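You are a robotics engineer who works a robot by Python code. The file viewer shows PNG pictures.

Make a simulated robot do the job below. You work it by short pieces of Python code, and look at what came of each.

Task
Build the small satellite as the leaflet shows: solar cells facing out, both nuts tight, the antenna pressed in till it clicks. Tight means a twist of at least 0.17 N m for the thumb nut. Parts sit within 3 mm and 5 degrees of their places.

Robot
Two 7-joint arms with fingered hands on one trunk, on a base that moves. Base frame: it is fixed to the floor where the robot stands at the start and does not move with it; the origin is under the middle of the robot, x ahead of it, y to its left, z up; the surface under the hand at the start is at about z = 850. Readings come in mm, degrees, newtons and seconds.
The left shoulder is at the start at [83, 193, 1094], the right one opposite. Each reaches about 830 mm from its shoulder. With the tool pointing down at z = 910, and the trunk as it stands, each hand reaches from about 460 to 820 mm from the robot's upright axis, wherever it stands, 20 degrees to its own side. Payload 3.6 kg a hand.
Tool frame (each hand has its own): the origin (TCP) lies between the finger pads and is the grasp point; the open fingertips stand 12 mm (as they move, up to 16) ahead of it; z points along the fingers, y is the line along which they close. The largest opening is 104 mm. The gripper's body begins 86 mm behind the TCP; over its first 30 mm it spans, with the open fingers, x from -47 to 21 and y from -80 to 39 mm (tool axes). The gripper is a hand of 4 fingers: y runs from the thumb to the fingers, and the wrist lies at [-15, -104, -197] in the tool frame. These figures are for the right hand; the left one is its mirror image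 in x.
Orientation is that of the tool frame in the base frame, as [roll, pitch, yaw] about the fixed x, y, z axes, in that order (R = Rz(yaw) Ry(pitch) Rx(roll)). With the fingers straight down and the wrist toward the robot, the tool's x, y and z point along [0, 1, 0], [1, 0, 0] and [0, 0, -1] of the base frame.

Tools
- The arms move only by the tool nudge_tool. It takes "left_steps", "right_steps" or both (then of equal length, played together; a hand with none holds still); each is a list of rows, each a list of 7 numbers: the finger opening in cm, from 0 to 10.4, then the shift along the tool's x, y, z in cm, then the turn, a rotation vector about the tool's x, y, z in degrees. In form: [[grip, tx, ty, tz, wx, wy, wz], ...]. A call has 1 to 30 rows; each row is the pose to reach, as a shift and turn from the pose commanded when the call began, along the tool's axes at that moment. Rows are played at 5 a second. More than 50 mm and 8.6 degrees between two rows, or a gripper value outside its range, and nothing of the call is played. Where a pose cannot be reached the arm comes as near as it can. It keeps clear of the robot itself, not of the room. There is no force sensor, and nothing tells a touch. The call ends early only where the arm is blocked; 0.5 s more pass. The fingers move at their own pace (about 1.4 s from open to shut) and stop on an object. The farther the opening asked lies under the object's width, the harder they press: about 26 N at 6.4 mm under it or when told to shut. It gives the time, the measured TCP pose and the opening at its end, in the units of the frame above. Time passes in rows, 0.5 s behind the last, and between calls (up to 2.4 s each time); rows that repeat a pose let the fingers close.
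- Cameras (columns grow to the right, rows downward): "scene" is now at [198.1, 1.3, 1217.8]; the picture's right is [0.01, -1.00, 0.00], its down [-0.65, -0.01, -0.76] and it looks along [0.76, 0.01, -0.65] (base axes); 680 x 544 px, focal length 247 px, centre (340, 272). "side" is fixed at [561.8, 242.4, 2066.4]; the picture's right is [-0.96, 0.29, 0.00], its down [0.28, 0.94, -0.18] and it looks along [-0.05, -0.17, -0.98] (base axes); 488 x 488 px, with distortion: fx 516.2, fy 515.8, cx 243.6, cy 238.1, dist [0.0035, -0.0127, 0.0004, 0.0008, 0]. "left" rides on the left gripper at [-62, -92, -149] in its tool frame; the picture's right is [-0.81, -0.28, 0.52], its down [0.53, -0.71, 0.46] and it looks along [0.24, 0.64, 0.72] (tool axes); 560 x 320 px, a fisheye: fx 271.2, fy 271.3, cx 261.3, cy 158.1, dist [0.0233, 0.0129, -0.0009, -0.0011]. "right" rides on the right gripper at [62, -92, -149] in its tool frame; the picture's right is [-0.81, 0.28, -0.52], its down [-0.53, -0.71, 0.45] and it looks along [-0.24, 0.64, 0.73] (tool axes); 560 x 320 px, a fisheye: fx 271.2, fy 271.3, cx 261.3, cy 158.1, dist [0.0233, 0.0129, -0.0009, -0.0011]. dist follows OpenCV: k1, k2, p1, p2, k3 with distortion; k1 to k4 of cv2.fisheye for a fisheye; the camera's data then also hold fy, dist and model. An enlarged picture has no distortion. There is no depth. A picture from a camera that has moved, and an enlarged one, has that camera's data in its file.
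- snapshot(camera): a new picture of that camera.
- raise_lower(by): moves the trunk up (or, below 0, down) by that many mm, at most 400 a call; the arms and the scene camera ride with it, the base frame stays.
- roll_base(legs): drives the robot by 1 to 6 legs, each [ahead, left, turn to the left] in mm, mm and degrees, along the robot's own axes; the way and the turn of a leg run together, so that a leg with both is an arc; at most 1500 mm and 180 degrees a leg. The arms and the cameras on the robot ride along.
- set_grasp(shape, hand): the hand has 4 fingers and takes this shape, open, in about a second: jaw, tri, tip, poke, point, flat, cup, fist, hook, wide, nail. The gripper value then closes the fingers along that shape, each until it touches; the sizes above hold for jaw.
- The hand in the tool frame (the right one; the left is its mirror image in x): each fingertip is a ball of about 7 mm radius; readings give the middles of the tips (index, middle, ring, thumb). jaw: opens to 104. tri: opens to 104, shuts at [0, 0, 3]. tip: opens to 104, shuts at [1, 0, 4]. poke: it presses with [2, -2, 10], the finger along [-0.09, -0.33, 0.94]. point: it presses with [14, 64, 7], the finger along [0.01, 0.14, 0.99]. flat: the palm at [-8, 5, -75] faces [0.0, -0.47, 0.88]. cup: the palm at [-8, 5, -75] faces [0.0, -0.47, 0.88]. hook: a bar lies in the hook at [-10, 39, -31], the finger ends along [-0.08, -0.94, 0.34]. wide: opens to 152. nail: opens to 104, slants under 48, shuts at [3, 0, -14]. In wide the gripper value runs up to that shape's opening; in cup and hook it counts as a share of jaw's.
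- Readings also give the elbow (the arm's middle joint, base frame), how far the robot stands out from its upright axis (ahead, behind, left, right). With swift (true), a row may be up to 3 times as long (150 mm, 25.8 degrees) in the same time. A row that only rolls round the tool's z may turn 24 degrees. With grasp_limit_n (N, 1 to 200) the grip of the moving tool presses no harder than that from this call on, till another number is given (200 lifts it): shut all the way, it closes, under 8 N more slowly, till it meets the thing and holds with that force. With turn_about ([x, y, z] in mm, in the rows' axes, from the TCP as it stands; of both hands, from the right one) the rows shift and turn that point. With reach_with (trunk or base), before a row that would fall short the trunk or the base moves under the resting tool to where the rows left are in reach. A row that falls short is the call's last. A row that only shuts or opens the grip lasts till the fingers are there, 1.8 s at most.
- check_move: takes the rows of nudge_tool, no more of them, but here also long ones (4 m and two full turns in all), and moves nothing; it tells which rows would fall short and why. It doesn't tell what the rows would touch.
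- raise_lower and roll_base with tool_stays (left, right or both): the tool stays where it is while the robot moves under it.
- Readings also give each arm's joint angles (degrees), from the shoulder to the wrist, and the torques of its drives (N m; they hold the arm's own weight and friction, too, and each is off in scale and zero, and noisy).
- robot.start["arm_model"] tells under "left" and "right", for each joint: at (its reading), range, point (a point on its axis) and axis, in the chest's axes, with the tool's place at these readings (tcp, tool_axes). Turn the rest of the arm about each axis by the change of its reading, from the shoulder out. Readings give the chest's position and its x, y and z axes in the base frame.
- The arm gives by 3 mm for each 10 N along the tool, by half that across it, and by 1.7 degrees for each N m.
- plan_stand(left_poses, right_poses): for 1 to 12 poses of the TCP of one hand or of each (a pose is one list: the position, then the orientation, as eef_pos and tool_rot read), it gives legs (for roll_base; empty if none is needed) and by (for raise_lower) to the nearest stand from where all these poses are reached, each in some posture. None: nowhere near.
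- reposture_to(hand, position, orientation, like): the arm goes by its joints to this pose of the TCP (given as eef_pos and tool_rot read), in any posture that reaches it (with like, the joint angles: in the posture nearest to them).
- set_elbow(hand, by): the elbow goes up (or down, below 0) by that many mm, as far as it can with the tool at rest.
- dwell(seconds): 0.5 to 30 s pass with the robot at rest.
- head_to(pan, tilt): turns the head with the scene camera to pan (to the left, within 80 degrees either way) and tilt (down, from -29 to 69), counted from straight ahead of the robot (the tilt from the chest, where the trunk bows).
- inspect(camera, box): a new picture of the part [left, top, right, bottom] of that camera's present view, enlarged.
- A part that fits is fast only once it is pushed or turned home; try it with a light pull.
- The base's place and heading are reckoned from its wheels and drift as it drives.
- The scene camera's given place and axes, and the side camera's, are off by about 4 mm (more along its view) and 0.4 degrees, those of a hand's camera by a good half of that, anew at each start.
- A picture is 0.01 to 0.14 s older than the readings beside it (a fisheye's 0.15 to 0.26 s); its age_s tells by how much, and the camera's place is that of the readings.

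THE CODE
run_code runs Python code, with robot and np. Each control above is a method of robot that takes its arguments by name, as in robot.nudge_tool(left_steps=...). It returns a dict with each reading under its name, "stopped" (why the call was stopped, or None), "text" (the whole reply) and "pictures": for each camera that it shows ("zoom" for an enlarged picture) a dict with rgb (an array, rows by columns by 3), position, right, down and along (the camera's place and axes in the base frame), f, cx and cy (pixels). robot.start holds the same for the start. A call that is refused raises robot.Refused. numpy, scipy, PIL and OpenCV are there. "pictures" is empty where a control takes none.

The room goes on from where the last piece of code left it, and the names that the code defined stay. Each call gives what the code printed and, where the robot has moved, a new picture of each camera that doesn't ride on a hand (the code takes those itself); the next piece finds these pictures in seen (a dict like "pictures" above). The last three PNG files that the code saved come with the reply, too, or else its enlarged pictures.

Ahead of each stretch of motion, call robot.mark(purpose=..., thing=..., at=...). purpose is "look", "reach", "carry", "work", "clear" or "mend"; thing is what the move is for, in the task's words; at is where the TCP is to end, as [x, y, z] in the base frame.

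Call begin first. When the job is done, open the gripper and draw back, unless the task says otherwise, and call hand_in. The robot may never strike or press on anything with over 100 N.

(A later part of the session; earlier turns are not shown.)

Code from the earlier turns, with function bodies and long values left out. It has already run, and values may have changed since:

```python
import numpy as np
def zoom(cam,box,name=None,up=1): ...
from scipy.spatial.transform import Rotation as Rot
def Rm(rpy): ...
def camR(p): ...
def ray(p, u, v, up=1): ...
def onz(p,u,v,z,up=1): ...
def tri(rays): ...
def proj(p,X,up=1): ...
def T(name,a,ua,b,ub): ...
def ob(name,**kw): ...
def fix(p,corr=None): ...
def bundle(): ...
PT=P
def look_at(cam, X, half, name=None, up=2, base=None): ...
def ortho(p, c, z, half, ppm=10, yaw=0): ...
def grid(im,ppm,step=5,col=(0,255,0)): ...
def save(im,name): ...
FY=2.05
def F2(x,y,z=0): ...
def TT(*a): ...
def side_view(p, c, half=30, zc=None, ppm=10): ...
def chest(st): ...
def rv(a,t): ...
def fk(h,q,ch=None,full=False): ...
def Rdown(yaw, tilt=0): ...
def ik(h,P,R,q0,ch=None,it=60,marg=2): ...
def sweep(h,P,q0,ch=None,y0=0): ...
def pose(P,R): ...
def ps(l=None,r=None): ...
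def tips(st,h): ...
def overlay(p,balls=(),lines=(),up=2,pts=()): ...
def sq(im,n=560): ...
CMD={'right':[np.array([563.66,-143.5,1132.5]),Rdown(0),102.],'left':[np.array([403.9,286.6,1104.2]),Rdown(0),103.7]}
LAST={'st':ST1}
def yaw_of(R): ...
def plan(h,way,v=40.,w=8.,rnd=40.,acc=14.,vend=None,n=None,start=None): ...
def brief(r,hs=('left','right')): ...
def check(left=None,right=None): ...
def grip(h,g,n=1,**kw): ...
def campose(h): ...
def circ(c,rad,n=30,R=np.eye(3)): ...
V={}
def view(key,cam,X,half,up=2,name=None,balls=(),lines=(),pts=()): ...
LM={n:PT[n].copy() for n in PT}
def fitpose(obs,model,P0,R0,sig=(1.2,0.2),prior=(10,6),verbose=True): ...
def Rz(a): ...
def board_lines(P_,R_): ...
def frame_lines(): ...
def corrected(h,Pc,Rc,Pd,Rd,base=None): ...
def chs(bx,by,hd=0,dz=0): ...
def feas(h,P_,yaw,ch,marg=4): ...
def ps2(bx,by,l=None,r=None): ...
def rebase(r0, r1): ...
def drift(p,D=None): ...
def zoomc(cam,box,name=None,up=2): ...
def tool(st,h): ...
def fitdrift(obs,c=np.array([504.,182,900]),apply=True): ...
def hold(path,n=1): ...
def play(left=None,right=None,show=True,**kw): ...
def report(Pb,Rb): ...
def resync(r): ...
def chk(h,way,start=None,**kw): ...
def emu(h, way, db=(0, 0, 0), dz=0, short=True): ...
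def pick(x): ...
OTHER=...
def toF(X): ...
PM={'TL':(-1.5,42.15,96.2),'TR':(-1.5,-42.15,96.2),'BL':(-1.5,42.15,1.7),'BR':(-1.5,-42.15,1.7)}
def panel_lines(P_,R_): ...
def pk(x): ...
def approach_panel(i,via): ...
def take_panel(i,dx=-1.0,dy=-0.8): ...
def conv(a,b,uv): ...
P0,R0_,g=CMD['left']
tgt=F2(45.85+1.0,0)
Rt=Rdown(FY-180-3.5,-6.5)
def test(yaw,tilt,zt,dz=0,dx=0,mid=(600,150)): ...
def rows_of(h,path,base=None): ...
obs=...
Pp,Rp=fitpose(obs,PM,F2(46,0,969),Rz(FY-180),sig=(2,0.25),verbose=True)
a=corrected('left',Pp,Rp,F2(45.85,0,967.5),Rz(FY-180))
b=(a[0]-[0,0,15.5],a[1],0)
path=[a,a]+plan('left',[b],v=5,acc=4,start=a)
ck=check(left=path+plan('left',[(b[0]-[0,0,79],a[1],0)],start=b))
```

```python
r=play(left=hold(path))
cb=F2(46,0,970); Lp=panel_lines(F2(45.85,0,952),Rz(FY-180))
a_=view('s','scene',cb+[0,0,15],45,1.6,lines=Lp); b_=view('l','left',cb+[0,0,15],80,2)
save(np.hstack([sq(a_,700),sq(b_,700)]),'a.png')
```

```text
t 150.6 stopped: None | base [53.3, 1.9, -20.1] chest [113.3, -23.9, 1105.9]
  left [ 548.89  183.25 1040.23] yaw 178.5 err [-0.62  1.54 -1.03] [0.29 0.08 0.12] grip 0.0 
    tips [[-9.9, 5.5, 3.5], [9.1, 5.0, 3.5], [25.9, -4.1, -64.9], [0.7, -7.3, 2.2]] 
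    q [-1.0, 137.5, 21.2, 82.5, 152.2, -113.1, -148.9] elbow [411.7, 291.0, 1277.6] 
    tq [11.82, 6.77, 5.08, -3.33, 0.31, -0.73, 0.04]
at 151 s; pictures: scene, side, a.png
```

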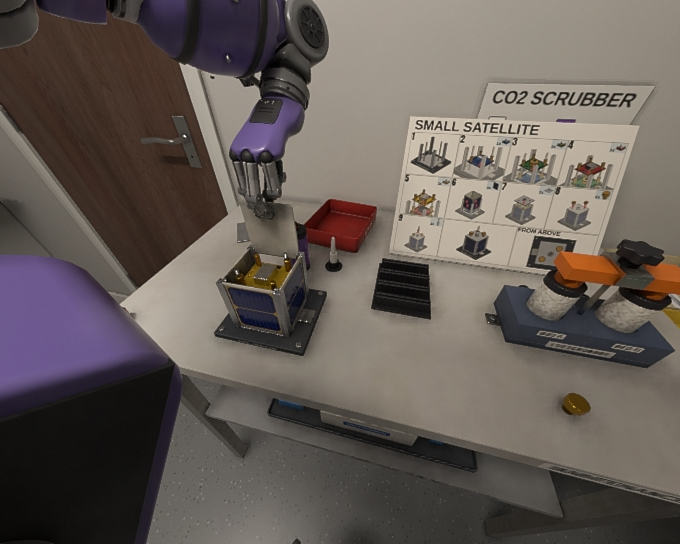

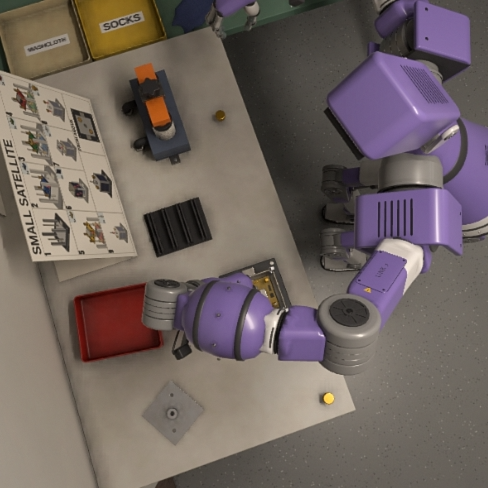

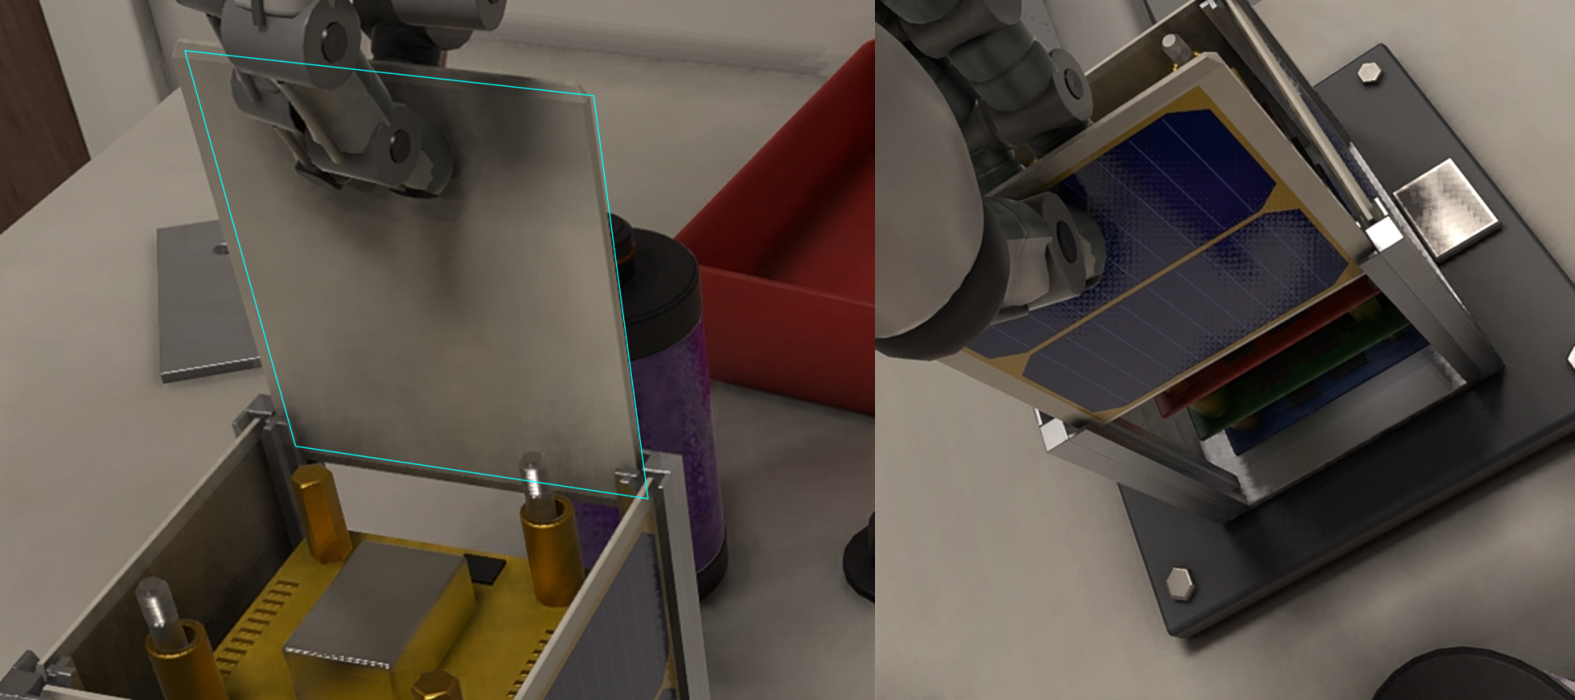

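```python
P0,R0_,g=CMD['left']
path=plan('left',[(P0+[0,0,-78],R0_,0)],v=14,acc=5)
e=path[-1]
lc=PT['lidB']; d=PT['lidH1']-PT['lidH2']; lid_dir=np.degrees(np.arctan2(d[1],d[0])); LY=-10
p2=[(e[0],R0_,13)]+plan('left',[(e[0]+[0,0,65],R0_,13),([610,270,1040],Rdown(-105),30),([lc[0]-10,lc[1]-5,990],Rdown(LY-15),38),([lc[0],lc[1],940],Rdown(LY),38),([lc[0],lc[1],897],Rdown(LY),38)],start=(e[0],R0_,13),w=8.3)
print(len(p2)); ck=check(left=path+p2+plan('left',[([lc[0],lc[1],864],Rdown(LY),38)],start=p2[-1]))
if ck['text'].startswith('every'):
    r=play(left=path,show=False)
    robot.mark(purpose='clear',thing='solar panel for the far face',at=[550,182,1030])
    r=play(left=p2[:1],show=False)
    robot.mark(purpose='reach',thing='lid',at=[761,370,864])
    r=play(left=hold(p2[1:]))
    B=[(t,7) for t in tips(r,'left')]
    Ls=[circ(lc,11),circ(PT['lidH1'],4),circ(PT['lidH2'],4),[PT['lidC%d'%i] for i in (1,2,3,4,1)]]
    a_=view('l','left',lc,100,1.3,balls=B,lines=Ls); b_=view('s2','scene',lc+[0,0,10],28,1.3,balls=B,lines=Ls)
    save(np.hstack([sq(a_,700),sq(b_,700)]),'a.png')
    view('s','scene',F2(0,0,940),50,1.3,'b.png',lines=panel_lines(F2(45.85,0,863.6),Rz(FY-180)))
    view('sd','side',F2(0,0,950),36,1.6,'c.png')
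```

```text
29
every row is in reach
left fingertips at the last pose, as now bent (base frame): [[764.0, 361.0, 859.0], [767.0, 379.0, 859.0], [761.0, 397.0, 928.0], [752.0, 373.0, 861.0]]
t 159.9 stopped: None | base [53.3, 1.9, -20.1] chest [113.8, -22.8, 1106.7]
  left [760.91 371.93 897.23] yaw -9.8 err [-0.47  1.59  0.23] [0.31 0.05 0.19] grip 35.8 
    tips [[-8.7, 26.2, 3.8], [8.5, 25.3, 3.9], [24.8, -7.5, -55.1], [-0.1, -27.2, 2.6]] 
    q [-1.4, 115.1, 1.7, 69.5, 133.9, -31.1, -15.7] elbow [386.1, 384.6, 1191.1] 
    tq [10.62, 12.3, 6.48, -3.3, 0.06, 0.73, 0.05]
at 160 s; pictures: scene, side, a.png, b.png, c.png
```

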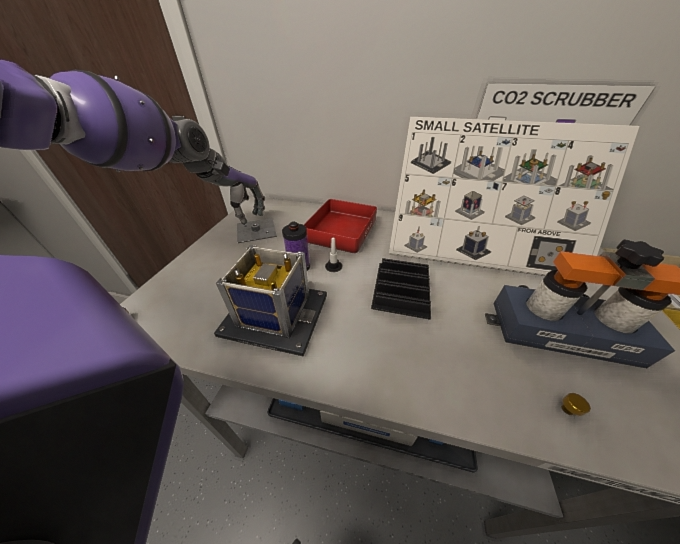

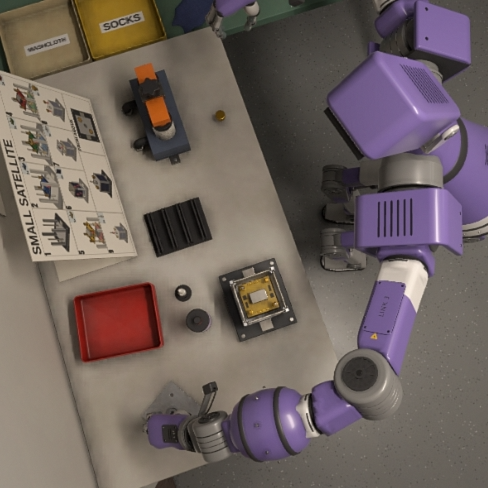

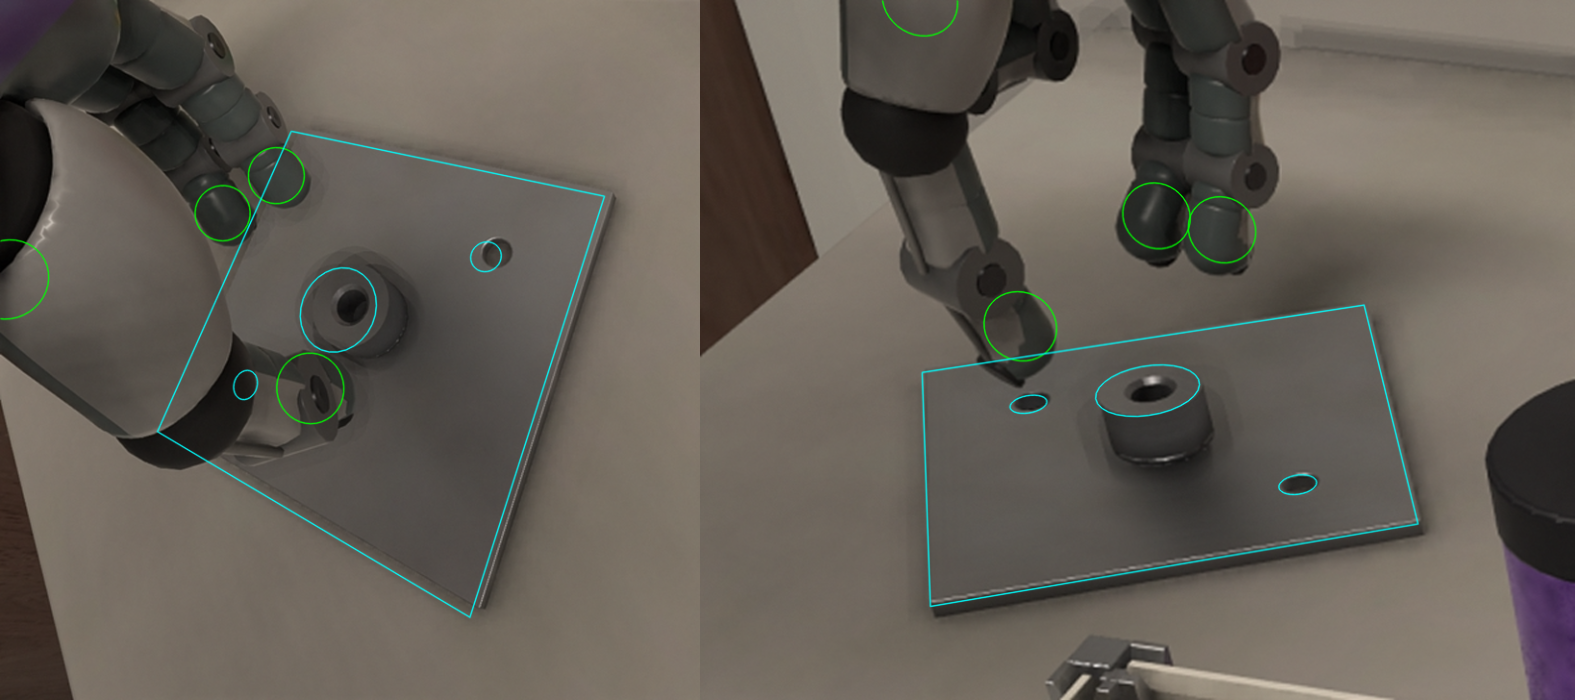

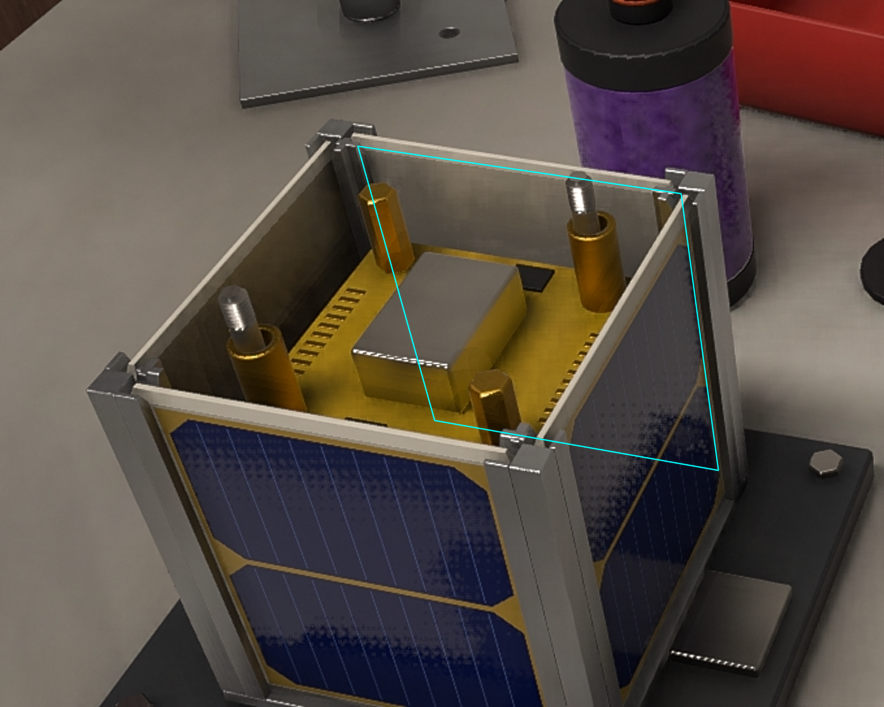

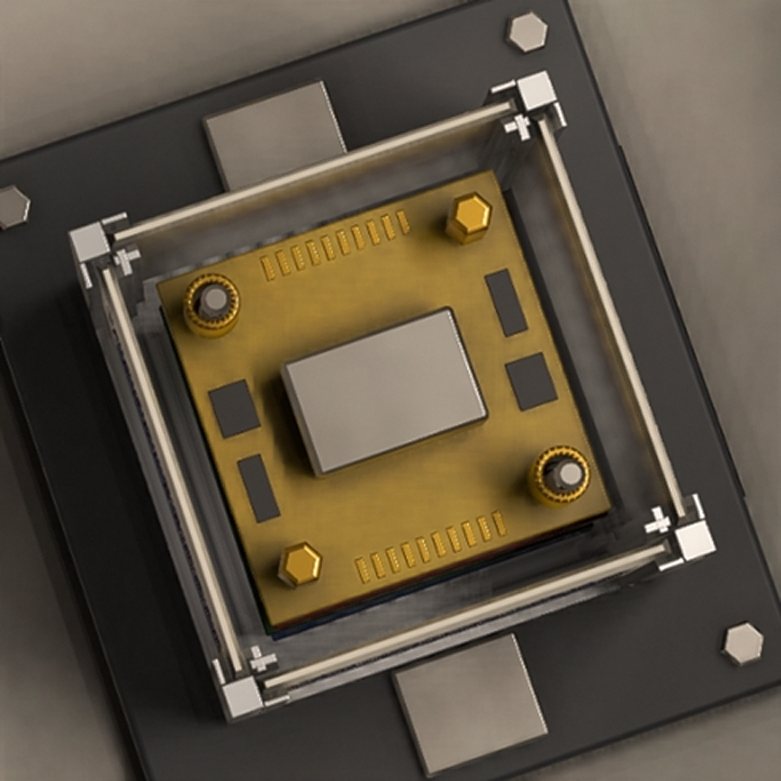

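```python
r=play(left=plan('left',[([lc[0]-0.5,lc[1]-1.8,864.6],Rdown(LY),38)],v=15,acc=8),show=False)
r=grip('left',8,grasp_limit_n=15)
robot.mark(purpose='carry',thing='lid',at=[504,182,980])
P0,R0_,g=CMD['left']
r=play(left=hold(plan('left',[(P0+[0,0,45],R0_,8)],v=20,acc=8)))
B=[(t,7) for t in tips(r,'left')]
up=np.array([0,0,45]); Ls2=[np.array(L)+up for L in Ls]
a_=view('l','left',lc+up,115,1.3,balls=B,lines=Ls2); b_=view('s2','scene',lc+up,28,1.3,balls=B,lines=Ls2)
save(np.hstack([sq(a_,700),sq(b_,700)]),'a.png')
yw=LY+(FY-45-lid_dir); print(yw)
path=plan('left',[([745,362,1000],Rdown(LY-5),8),([610,290,1025],Rdown(-75),8),([504.5,180.5,1022],Rdown(yw),8),([504.5,180.5,1001],Rdown(yw),8)],w=8.3)
print(len(path)); ck=check(left=path+plan('left',[([504,181,975],Rdown(yw),8)],start=path[-1]))
```

```text
t 161.7 stopped: None | base [53.3, 1.9, -20.1] chest [114.4, -23.1, 1108.0]
  left [761.31 369.43 867.33] yaw -9.8 err [0.43 0.89 2.73] [ 0.3  -0.05  0.19] grip 12.2 
    tips [[-8.6, 16.2, 4.9], [9.0, 13.3, 4.3], [24.8, -7.5, -55.1], [-0.5, -16.7, 3.6]] 
    q [-7.3, 113.9, 4.9, 69.3, 133.8, -27.9, -16.2] elbow [395.1, 381.4, 1175.4] 
    tq [7.78, 10.41, 4.27, -1.61, -0.08, 0.29, 0.02]
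t 163.3 stopped: None | base [53.3, 1.9, -20.1] chest [114.9, -22.3, 1106.2]
  left [761.51 369.83 909.03] yaw -9.9 err [ 0.63  1.29 -0.57] [0.31 0.05 0.09] grip 11.8 
    tips [[-10.2, 14.3, 4.3], [9.0, 9.5, 3.2], [25.1, -4.0, -65.5], [0.7, -15.0, 2.4]] 
    q [0.8, 115.8, 0.7, 69.8, 133.7, -32.6, -15.1] elbow [386.8, 381.9, 1196.0] 
    tq [10.79, 12.94, 6.37, -3.57, 0.11, 0.97, 0.12]
-131.7122676453019
22
every row is in reach
left fingertips at the last pose, as now bent (base frame): [[487.0, 177.0, 970.0], [503.0, 167.0, 971.0], [525.0, 167.0, 1040.0], [514.0, 191.0, 972.0]]
at 163 s; pictures: scene, side, a.png
```

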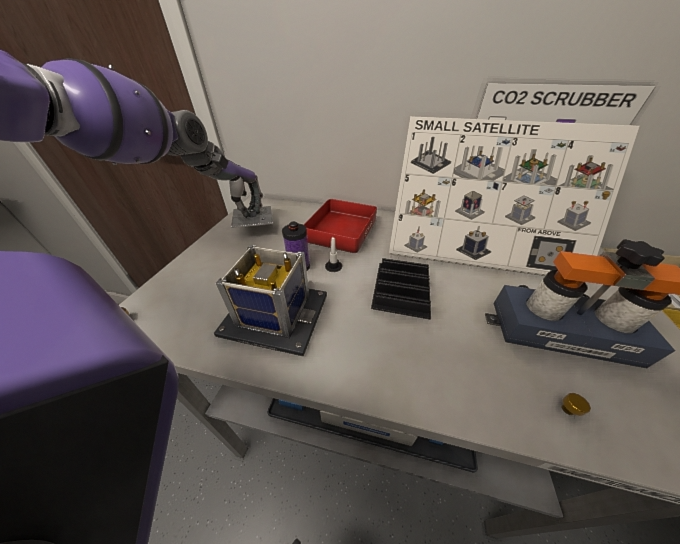

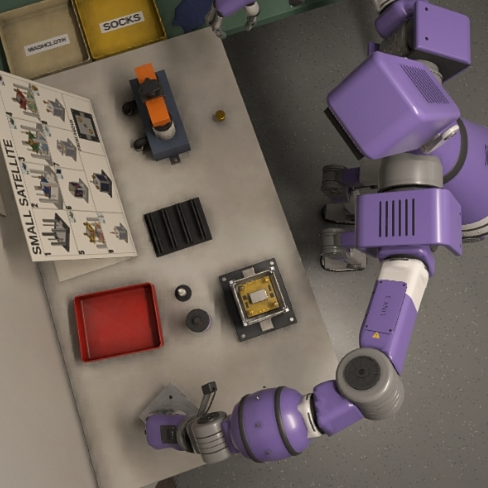

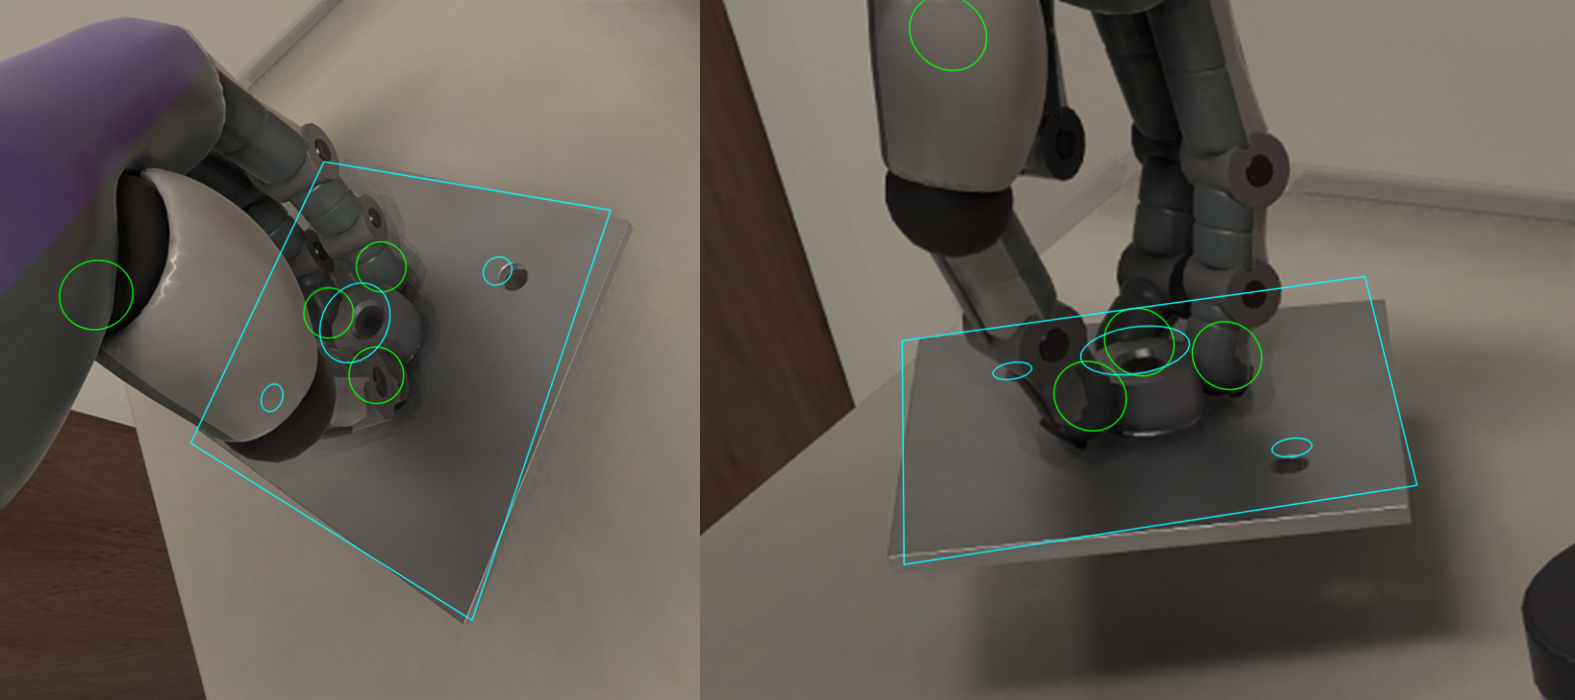

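```python
yw2=yw+4; off=Rdown(yw2)@np.array([-3.0,0,0])
tx,ty=504.5-off[0],180.5-off[1]
path=plan('left',[([745,362,1000],Rdown(LY-5),8),([610,290,1028],Rdown(-75),8),([tx,ty,1026],Rdown(yw2),8),([tx,ty,1005],Rdown(yw2),8)],w=8.3,v=35,acc=10)
r=play(left=hold(path))
c=F2(0,0,985)
view('l','left',c,135,2,'a.png'); view('s','scene',c,56,1.6,'b.png'); view('sd','side',c,40,2,'c.png');
```

```text
t 168.5 stopped: None | base [53.3, 1.8, -20.1] chest [114.9, -22.3, 1106.0]
  left [ 506.99  178.85 1005.13] yaw -127.7 err [0.12 0.19 0.13] [-0.08  0.06  0.01] grip 10.3 
    tips [[-8.0, 14.6, 4.7], [8.9, 10.5, 3.9], [25.1, -4.0, -65.5], [1.2, -15.9, 3.0]] 
    q [23.8, 109.0, 13.7, 105.1, 146.2, -88.4, -89.5] elbow [340.1, 410.1, 1198.1] 
    tq [7.71, 11.5, 7.74, -1.92, 1.06, -0.07, 0.03]
at 168 s; pictures: scene, side, a.png, b.png, c.png
```

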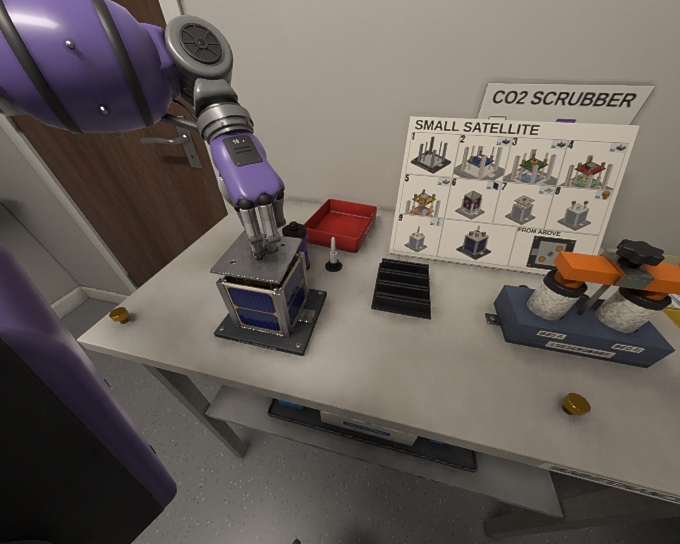

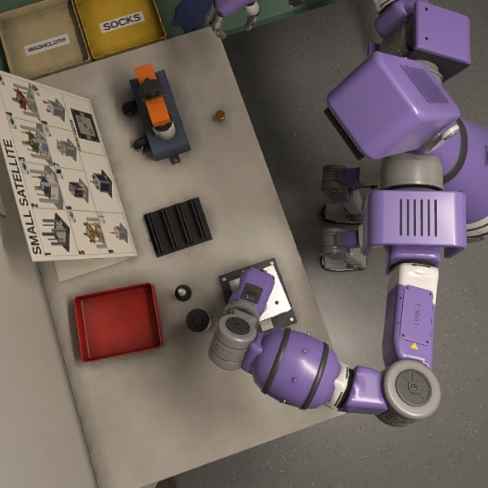

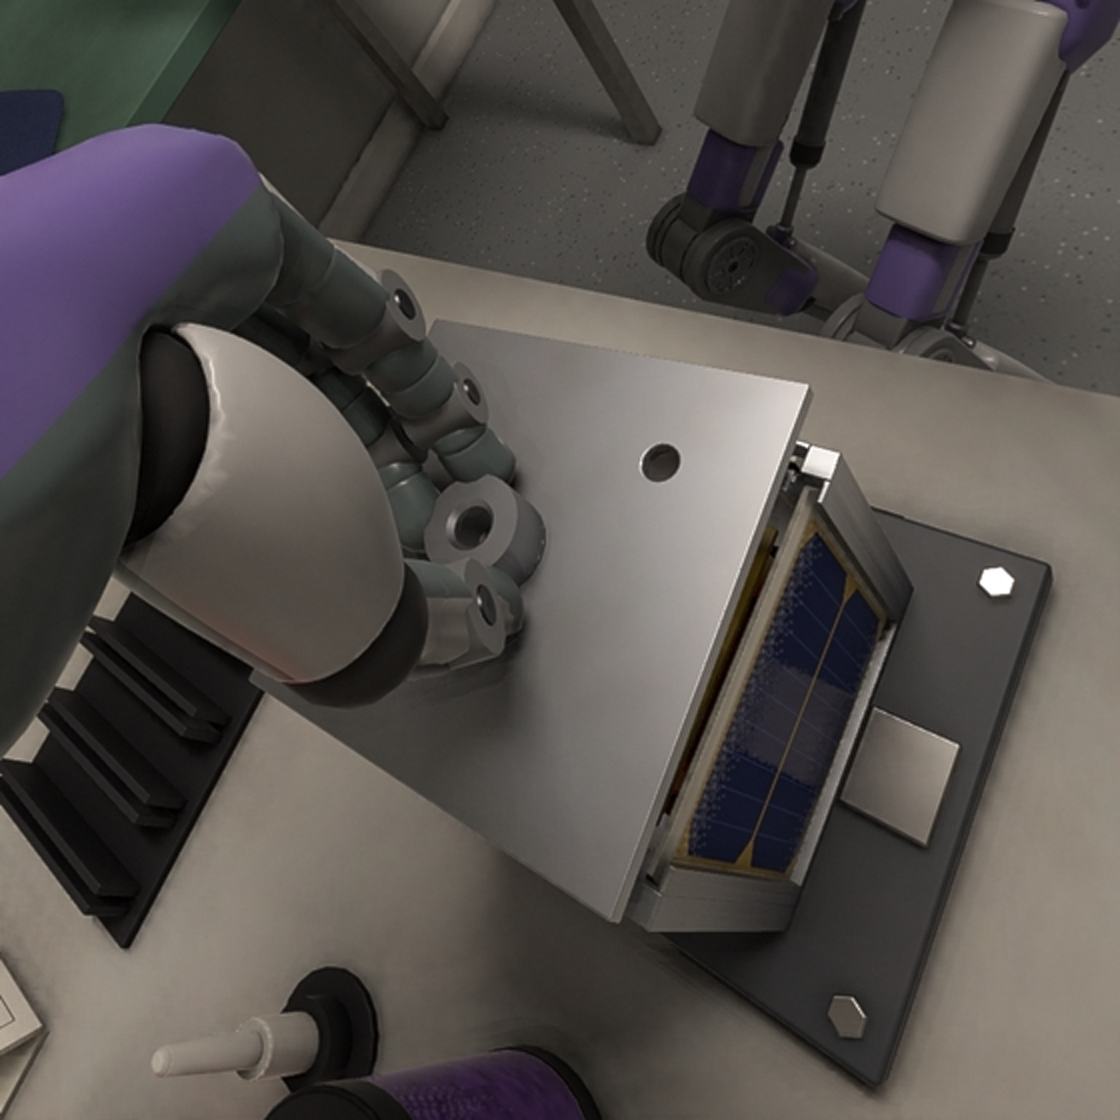

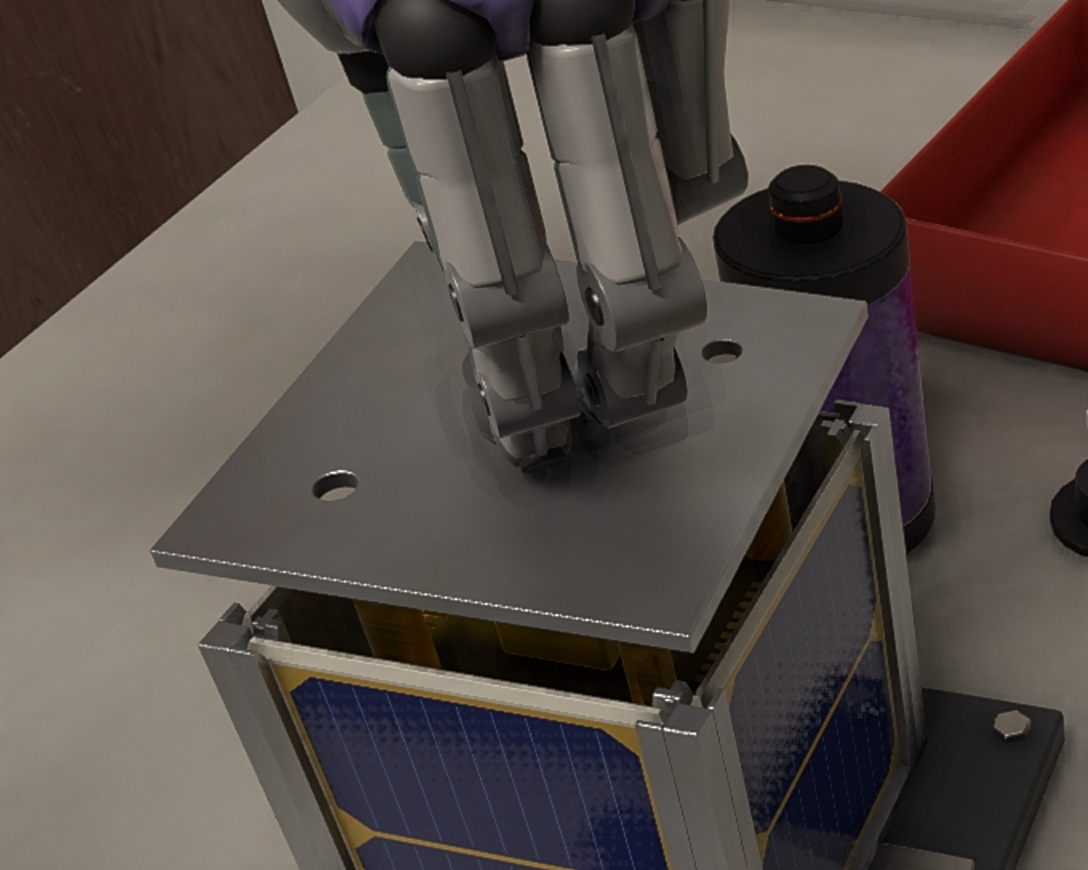

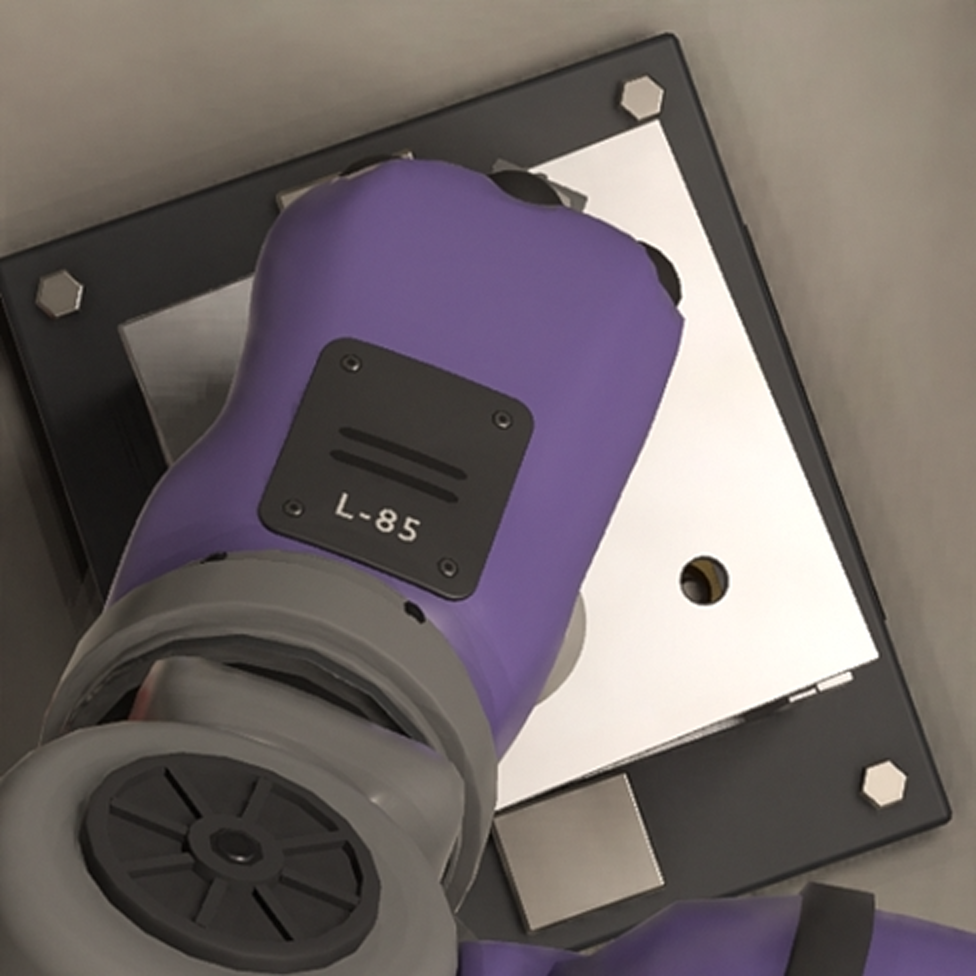

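```python
LDM={'NL':(-49.9,49.9,3),'NR':(-49.9,-49.9,3),'FL':(49.9,49.9,3),'FR':(49.9,-49.9,3),'hNL':(-27,27,3),'hFR':(27,-27,3),'boss':(0,0,16.5)}
obs={'l':{'NL':(807,385),'NR':(436,320),'FL':(615,922),'hNL':(660,462),'boss':(471,525),'railNL':(821,463),'boltNL':(996,582),'boltFL':(846,1016),'antTip':(159,1063)},
's':{'NL':(151,551),'NR':(691,636),'FR':(867,303),'FL':(416,242),'hNL':(335,485),'hFR':(722,350),'railNL':(225,636),'railNR':(686,718),'railFR':(870,416),'boltFR':(1011,723)},
'sd':{'NL':(878,656),'NR':(659,120),'FR':(119,324),'hNL':(704,580),'boltNL':(884,784),'boltNR':(642,98),'boltFR':(59,293)}}
Pl,Rl=fitpose(obs,LDM,F2(0,0,988),Rz(FY),sig=(2,0.25)); print(toF(Pl)); report(Pl,Rl)
```

```text
pose [503.26 182.17 987.12] rpy [ 1.94 -1.63  4.85] sd [0.2  0.19 0.28 0.24 0.24 0.13] rms px 1.56
  view l shift(world) [0.35 2.91 0.77] rot [-0.04  0.59 -0.01]
  view s shift(world) [-0.73 -1.01 -0.15] rot [ 0.06 -0.1  -0.11]
  view sd shift(world) [-0.2   0.15 -0.38] rot [ 0.   -0.03 -0.15]
  big: []
[ -0.77   0.55 987.12]
   tube bottoms - rods [-2.03 -0.94 11.32] [ 0.37  1.94 10.97]
at 168 s; pictures: none, as the robot has not moved
```

```python
a=corrected('left',Pl,Rl,F2(0,0,980),Rz(FY)); b=(a[0]-[0,0,10],a[1],8)
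r=play(left=hold(plan('left',[a],v=5,w=2,acc=4)+plan('left',[b],v=3,acc=3,start=a)))
def lid_lines(P_,R_): return [P_+np.array([LDM[n] for n in ('NL','NR','FR','FL','NL')])@R_.T]+[circ(P_+R_@np.array(LDM[n]),3.9,R=R_) for n in ('hNL','hFR')]
view('s','scene',F2(0,0,975),50,1.4,'a.png',lines=lid_lines(F2(0,0,970),Rz(FY)));
```

```text
t 170.4 stopped: None | base [53.3, 1.9, -20.1] chest [114.9, -22.2, 1105.9]
  left [507.59 177.95 986.53] yaw -130.2 err [-0.38 -0.64 -1.37] [-0.04  0.06  0.33] grip 11.8 
    tips [[-8.9, 13.7, 4.4], [8.2, 10.2, 3.9], [25.1, -4.0, -65.5], [1.2, -15.9, 3.0]] 
    q [19.2, 108.2, 14.7, 103.8, 147.0, -88.4, -94.3] elbow [345.3, 413.1, 1192.5] 
    tq [7.71, 10.68, 7.4, -1.27, 0.94, -0.19, 0.04]
at 170 s; pictures: scene, side, a.png
```

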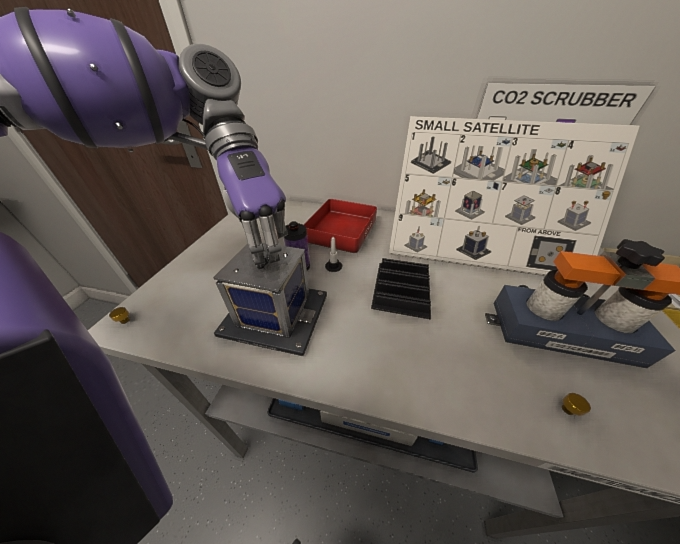

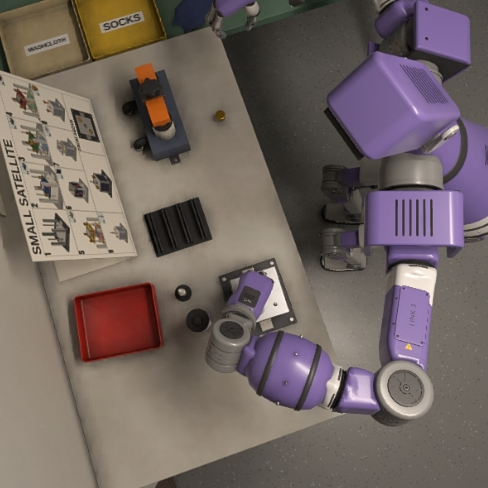

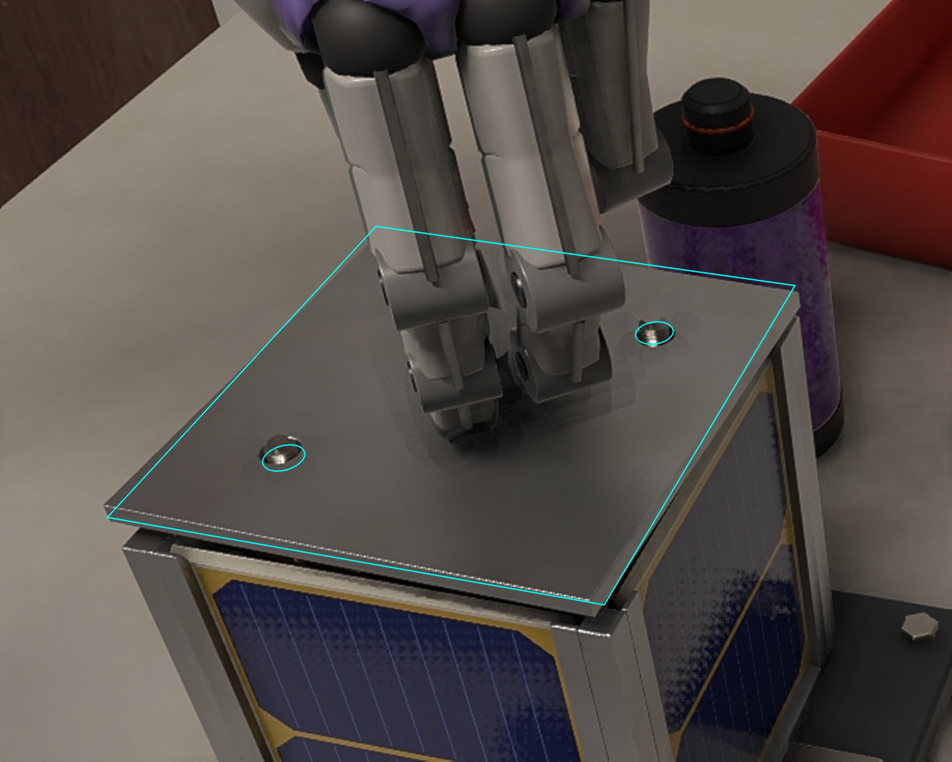

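```python
P0,R0_,g=CMD['left']
r=play(left=plan('left',[(P0+[0,0,-6.3],R0_,8)],v=3,acc=3),show=False)
robot.mark(purpose='clear',thing='lid',at=[545,295,1030])
P0,R0_,g=CMD['left']
path=[(P0,R0_,34)]+plan('left',[(P0+[0,0,55],R0_,34),([545,295,1030],Rdown(-45),38)],start=(P0,R0_,34),w=8.3)
r=play(left=hold(path))
view('s','scene',F2(0,0,960),50,1.4,'a.png',lines=lid_lines(F2(0,0,964.3),Rz(FY)))
view('sd','side',F2(0,0,967),36,1.6,'b.png',lines=lid_lines(F2(0,0,964.3),Rz(FY)))
NLr=LM['rodNL'][:2]; FRr=LM['rodFR'][:2]
def spin(c,y0,y1,z=993): return [([c[0],c[1],z],y) for y in np.linspace(y0,y1,int(abs(y1-y0)/25)+2)]
for db in ((0,0,20),(-30,0,20),(-30,-40,20),(-50,-30,15)):
    out={}
    for nm,c in (('NL',NLr),('FR',FRr)):
        pre=[([417,440,1000],-25),([417,440,870],-25),([417,440,1020],-25),([c[0],c[1],1030],40)]
        out[nm]=[emu('left',pre+spin(c,y0,y1)+spin(c,y1,y0)+spin(c,y0,y1) if y0-y1<200 else pre+spin(c,y0,y1),db) for y0,y1 in ((90,-150),(60,-120))]
    out['R']=emu('right',[([460,-276,960],0),([460,-276,868],0),([460,-276,1020],0),([532,156,1030],55),([532,156,993],55),([532,156,993],10),([532,156,993],-25)],db)
    print(db,out)
```

```text
t 175.6 stopped: None | base [53.3, 1.9, -20.1] chest [114.7, -22.4, 1106.0]
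  left [ 544.    296.45 1028.63] yaw -44.8 err [-1.    1.45 -1.37] [-0.07 -0.21  0.19] grip 37.7 
    tips [[-8.8, 25.9, 4.6], [9.6, 26.1, 3.4], [25.2, -7.5, -56.5], [0.4, -27.2, 3.0]] 
    q [72.7, 128.4, -42.6, 111.9, 140.6, -52.1, -39.2] elbow [194.5, 429.2, 1245.7] 
    tq [2.23, 10.13, 7.23, -2.65, 0.49, 0.6, 0.01]
Traceback (most recent call last):
  File "code96", line 16, in <module>
    out[nm]=[emu('left',pre+spin(c,y0,y1)+spin(c,y1,y0)+spin(c,y0,y1) if y0-y1<200 else pre+spin(c,y0,y1),db) for y0,y1 in ((90,-150),(60,-120))]
             ~~~^^^^^^^^^^^^^^^^^^^^^^^^^^^^^^^^^^^^^^^^^^^^^^^^^^^^^^^^^^^^^^^^^^^^^^^^^^^^^^^^^^^^^^^^^^^^^
  File "code50", line 9, in emu
    t=robot.check_move(**{h+'_steps':rows_of(h,W)})['text'].split('\n')[0]
      ~~~~~~~~~~~~~~~~^^^^^^^^^^^^^^^^^^^^^^^^^^^^^
Refused: the rows must be a list of 1 to 30 entries
at 176 s; pictures: scene, side, a.png, b.png
```

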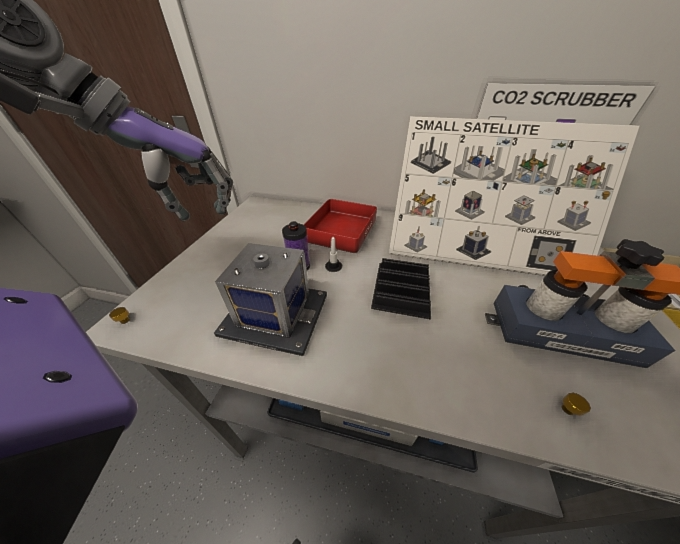

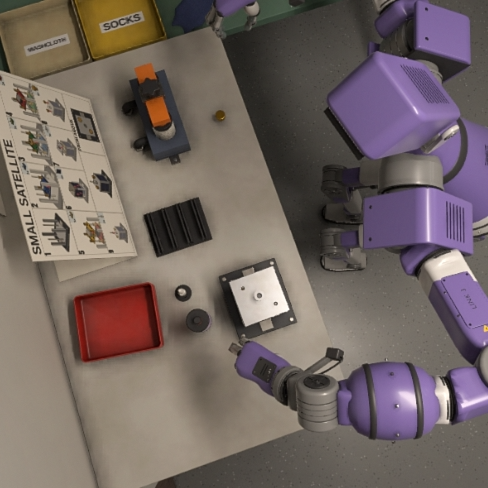

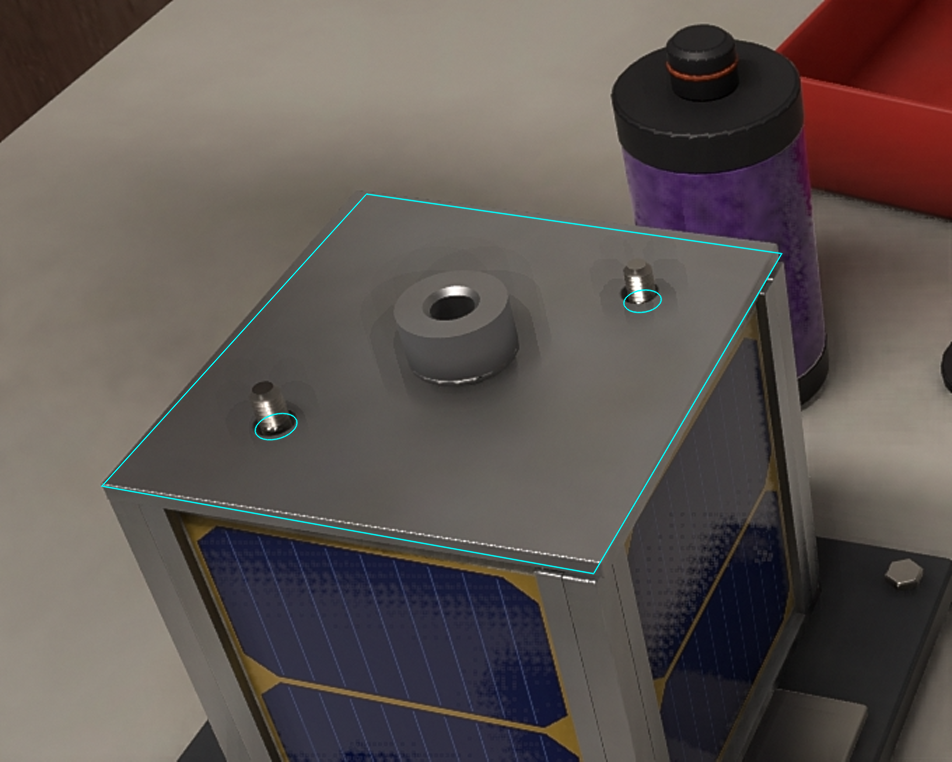

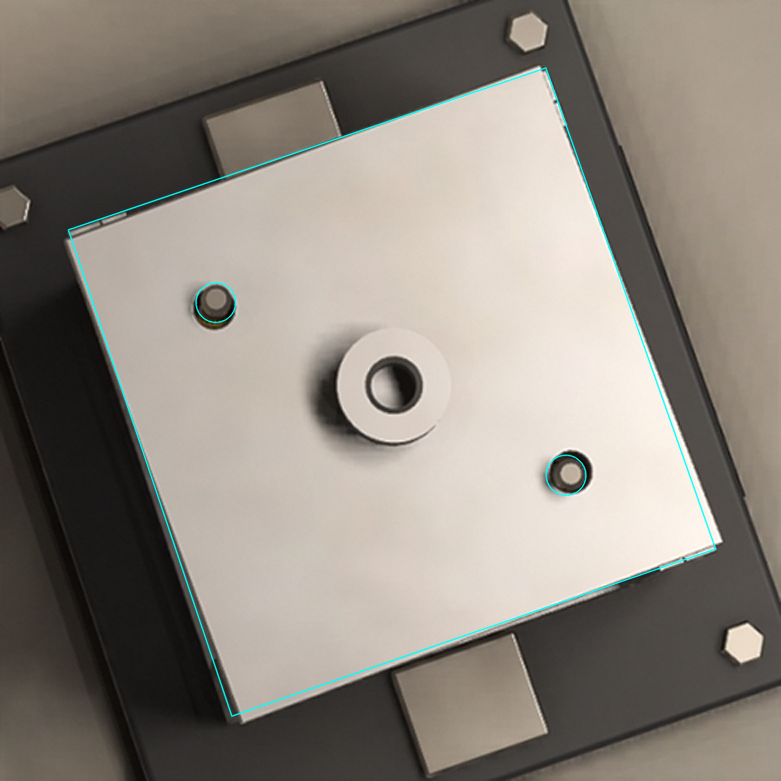

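```python
def spin(c,y0,y1,z=993): return [([c[0],c[1],z],y) for y in np.linspace(y0,y1,int(abs(y1-y0)/45)+2)]
for db in ((0,0,20),(-30,0,20),(-30,-40,20),(-55,-20,20)):
    out={}
    for nm,c in (('NL',NLr),('FR',FRr)):
        pre=[([417,440,1000],-25),([417,440,870],-25),([417,440,1020],-25),([c[0],c[1],1030],40)]
        out[nm]=[emu('left',pre+spin(c,y0,y1)+spin(c,y1,y0),db) for y0,y1 in ((90,-150),(50,-130))]
    out['R']=emu('right',[([460,-276,960],0),([460,-276,868],0),([460,-276,1020],0),([532,156,1030],55),([532,156,993],55),([532,156,993],10),([532,156,993],-25)],db)
    out['ant']=emu(*OTHER['ant'],db)
    print(db,out)
```

```text
(0, 0, 20) {'NL': ['ok', 'ok'], 'FR': ['ok', 'ok'], 'R': 'ok', 'ant': 'ok'}
(-30, 0, 20) {'NL': ['ok', 'ok'], 'FR': ['ok', 'ok'], 'R': 'ok', 'ant': 'ok'}
(-30, -40, 20) {'NL': ['ok', 'ok'], 'FR': ['ok', 'ok'], 'R': 'ok', 'ant': 'ok'}
(-55, -20, 20) {'NL': ['ok', 'ok'], 'FR': ['ok', 'ok'], 'R': 'ok', 'ant': 'ok'}
at 176 s; pictures: scene, side
```

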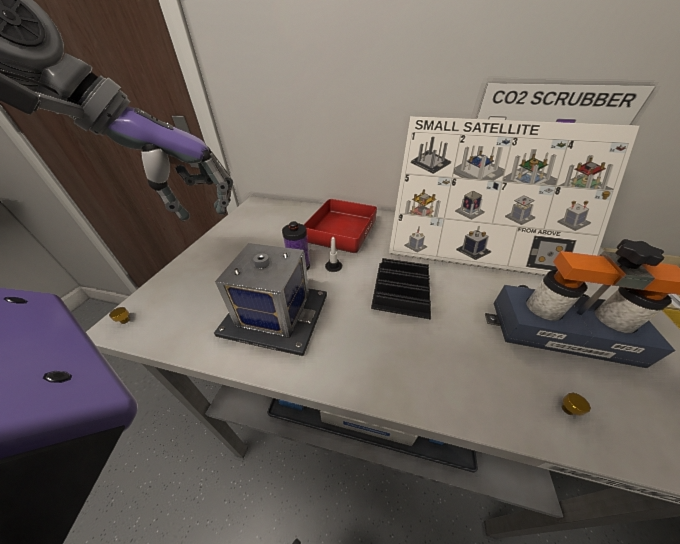

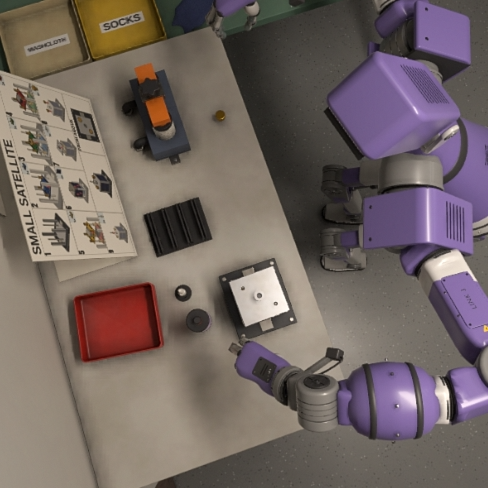

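```python
robot.mark(purpose='reach',thing='thumb nut (left)',at=[417,440,872])
r=robot.roll_base(legs=[[-25,0,20]]); LAST['st']=r; print(r['stopped'])
resync(r); brief(r)
LM['nutL']=np.array([416.95,439.6,872.7]); LM['nutR']=np.array([460.0,-275.8,872.7])
names=['boltNL','boltNR','boltFR','rodNL','rodFR','antTip','nutL']
view('s','scene',[470,270,900],125,1.6,'a.png',pts=[LM[n] for n in names])
print({n:tuple(proj(V['s'],LM[n],1.6)[0].round().astype(int).tolist()) for n in names})
```

```text
None
t 177.3 stopped: None | base [27.4, 6.4, 0.1] chest [94.7, 5.9, 1105.3]
  left [ 387.62  450.96 1028.73] yaw -24.6 err [-0.07 -0.86  0.16] [ 0.01 -0.02 -0.03] grip 37.6 
    tips [[-8.8, 25.9, 4.6], [9.6, 26.1, 3.4], [25.2, -7.5, -56.5], [0.4, -27.2, 3.0]] 
    q [72.6, 128.3, -42.4, 111.8, 140.6, -52.2, -39.2] elbow [13.4, 455.0, 1245.7] 
    tq [1.07, 9.42, 7.56, -3.58, 0.37, 0.49, 0.08]
  right [ 474.55 -224.24 1070.63] yaw 15.1 err [-0.65 -0.2  -0.07] [0.02 0.02 0.02] grip 39.7 
    tips [[8.5, 27.0, 3.7], [-8.8, 27.0, 4.4], [-24.2, -7.1, -54.7], [-0.5, -28.6, 2.4]] 
    q [143.1, 72.6, -75.4, 125.7, -89.0, 85.1, -139.9] elbow [221.8, -476.6, 1142.1] 
    tq [9.88, -3.51, 5.71, -1.55, -0.42, -0.68, 0.08]
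{'boltNL': (545, 535), 'boltNR': (793, 666), 'boltFR': (882, 503), 'rodNL': (658, 361), 'rodFR': (823, 339), 'antTip': (969, 317), 'nutL': (264, 406)}
at 177 s; pictures: scene, side, a.png
```

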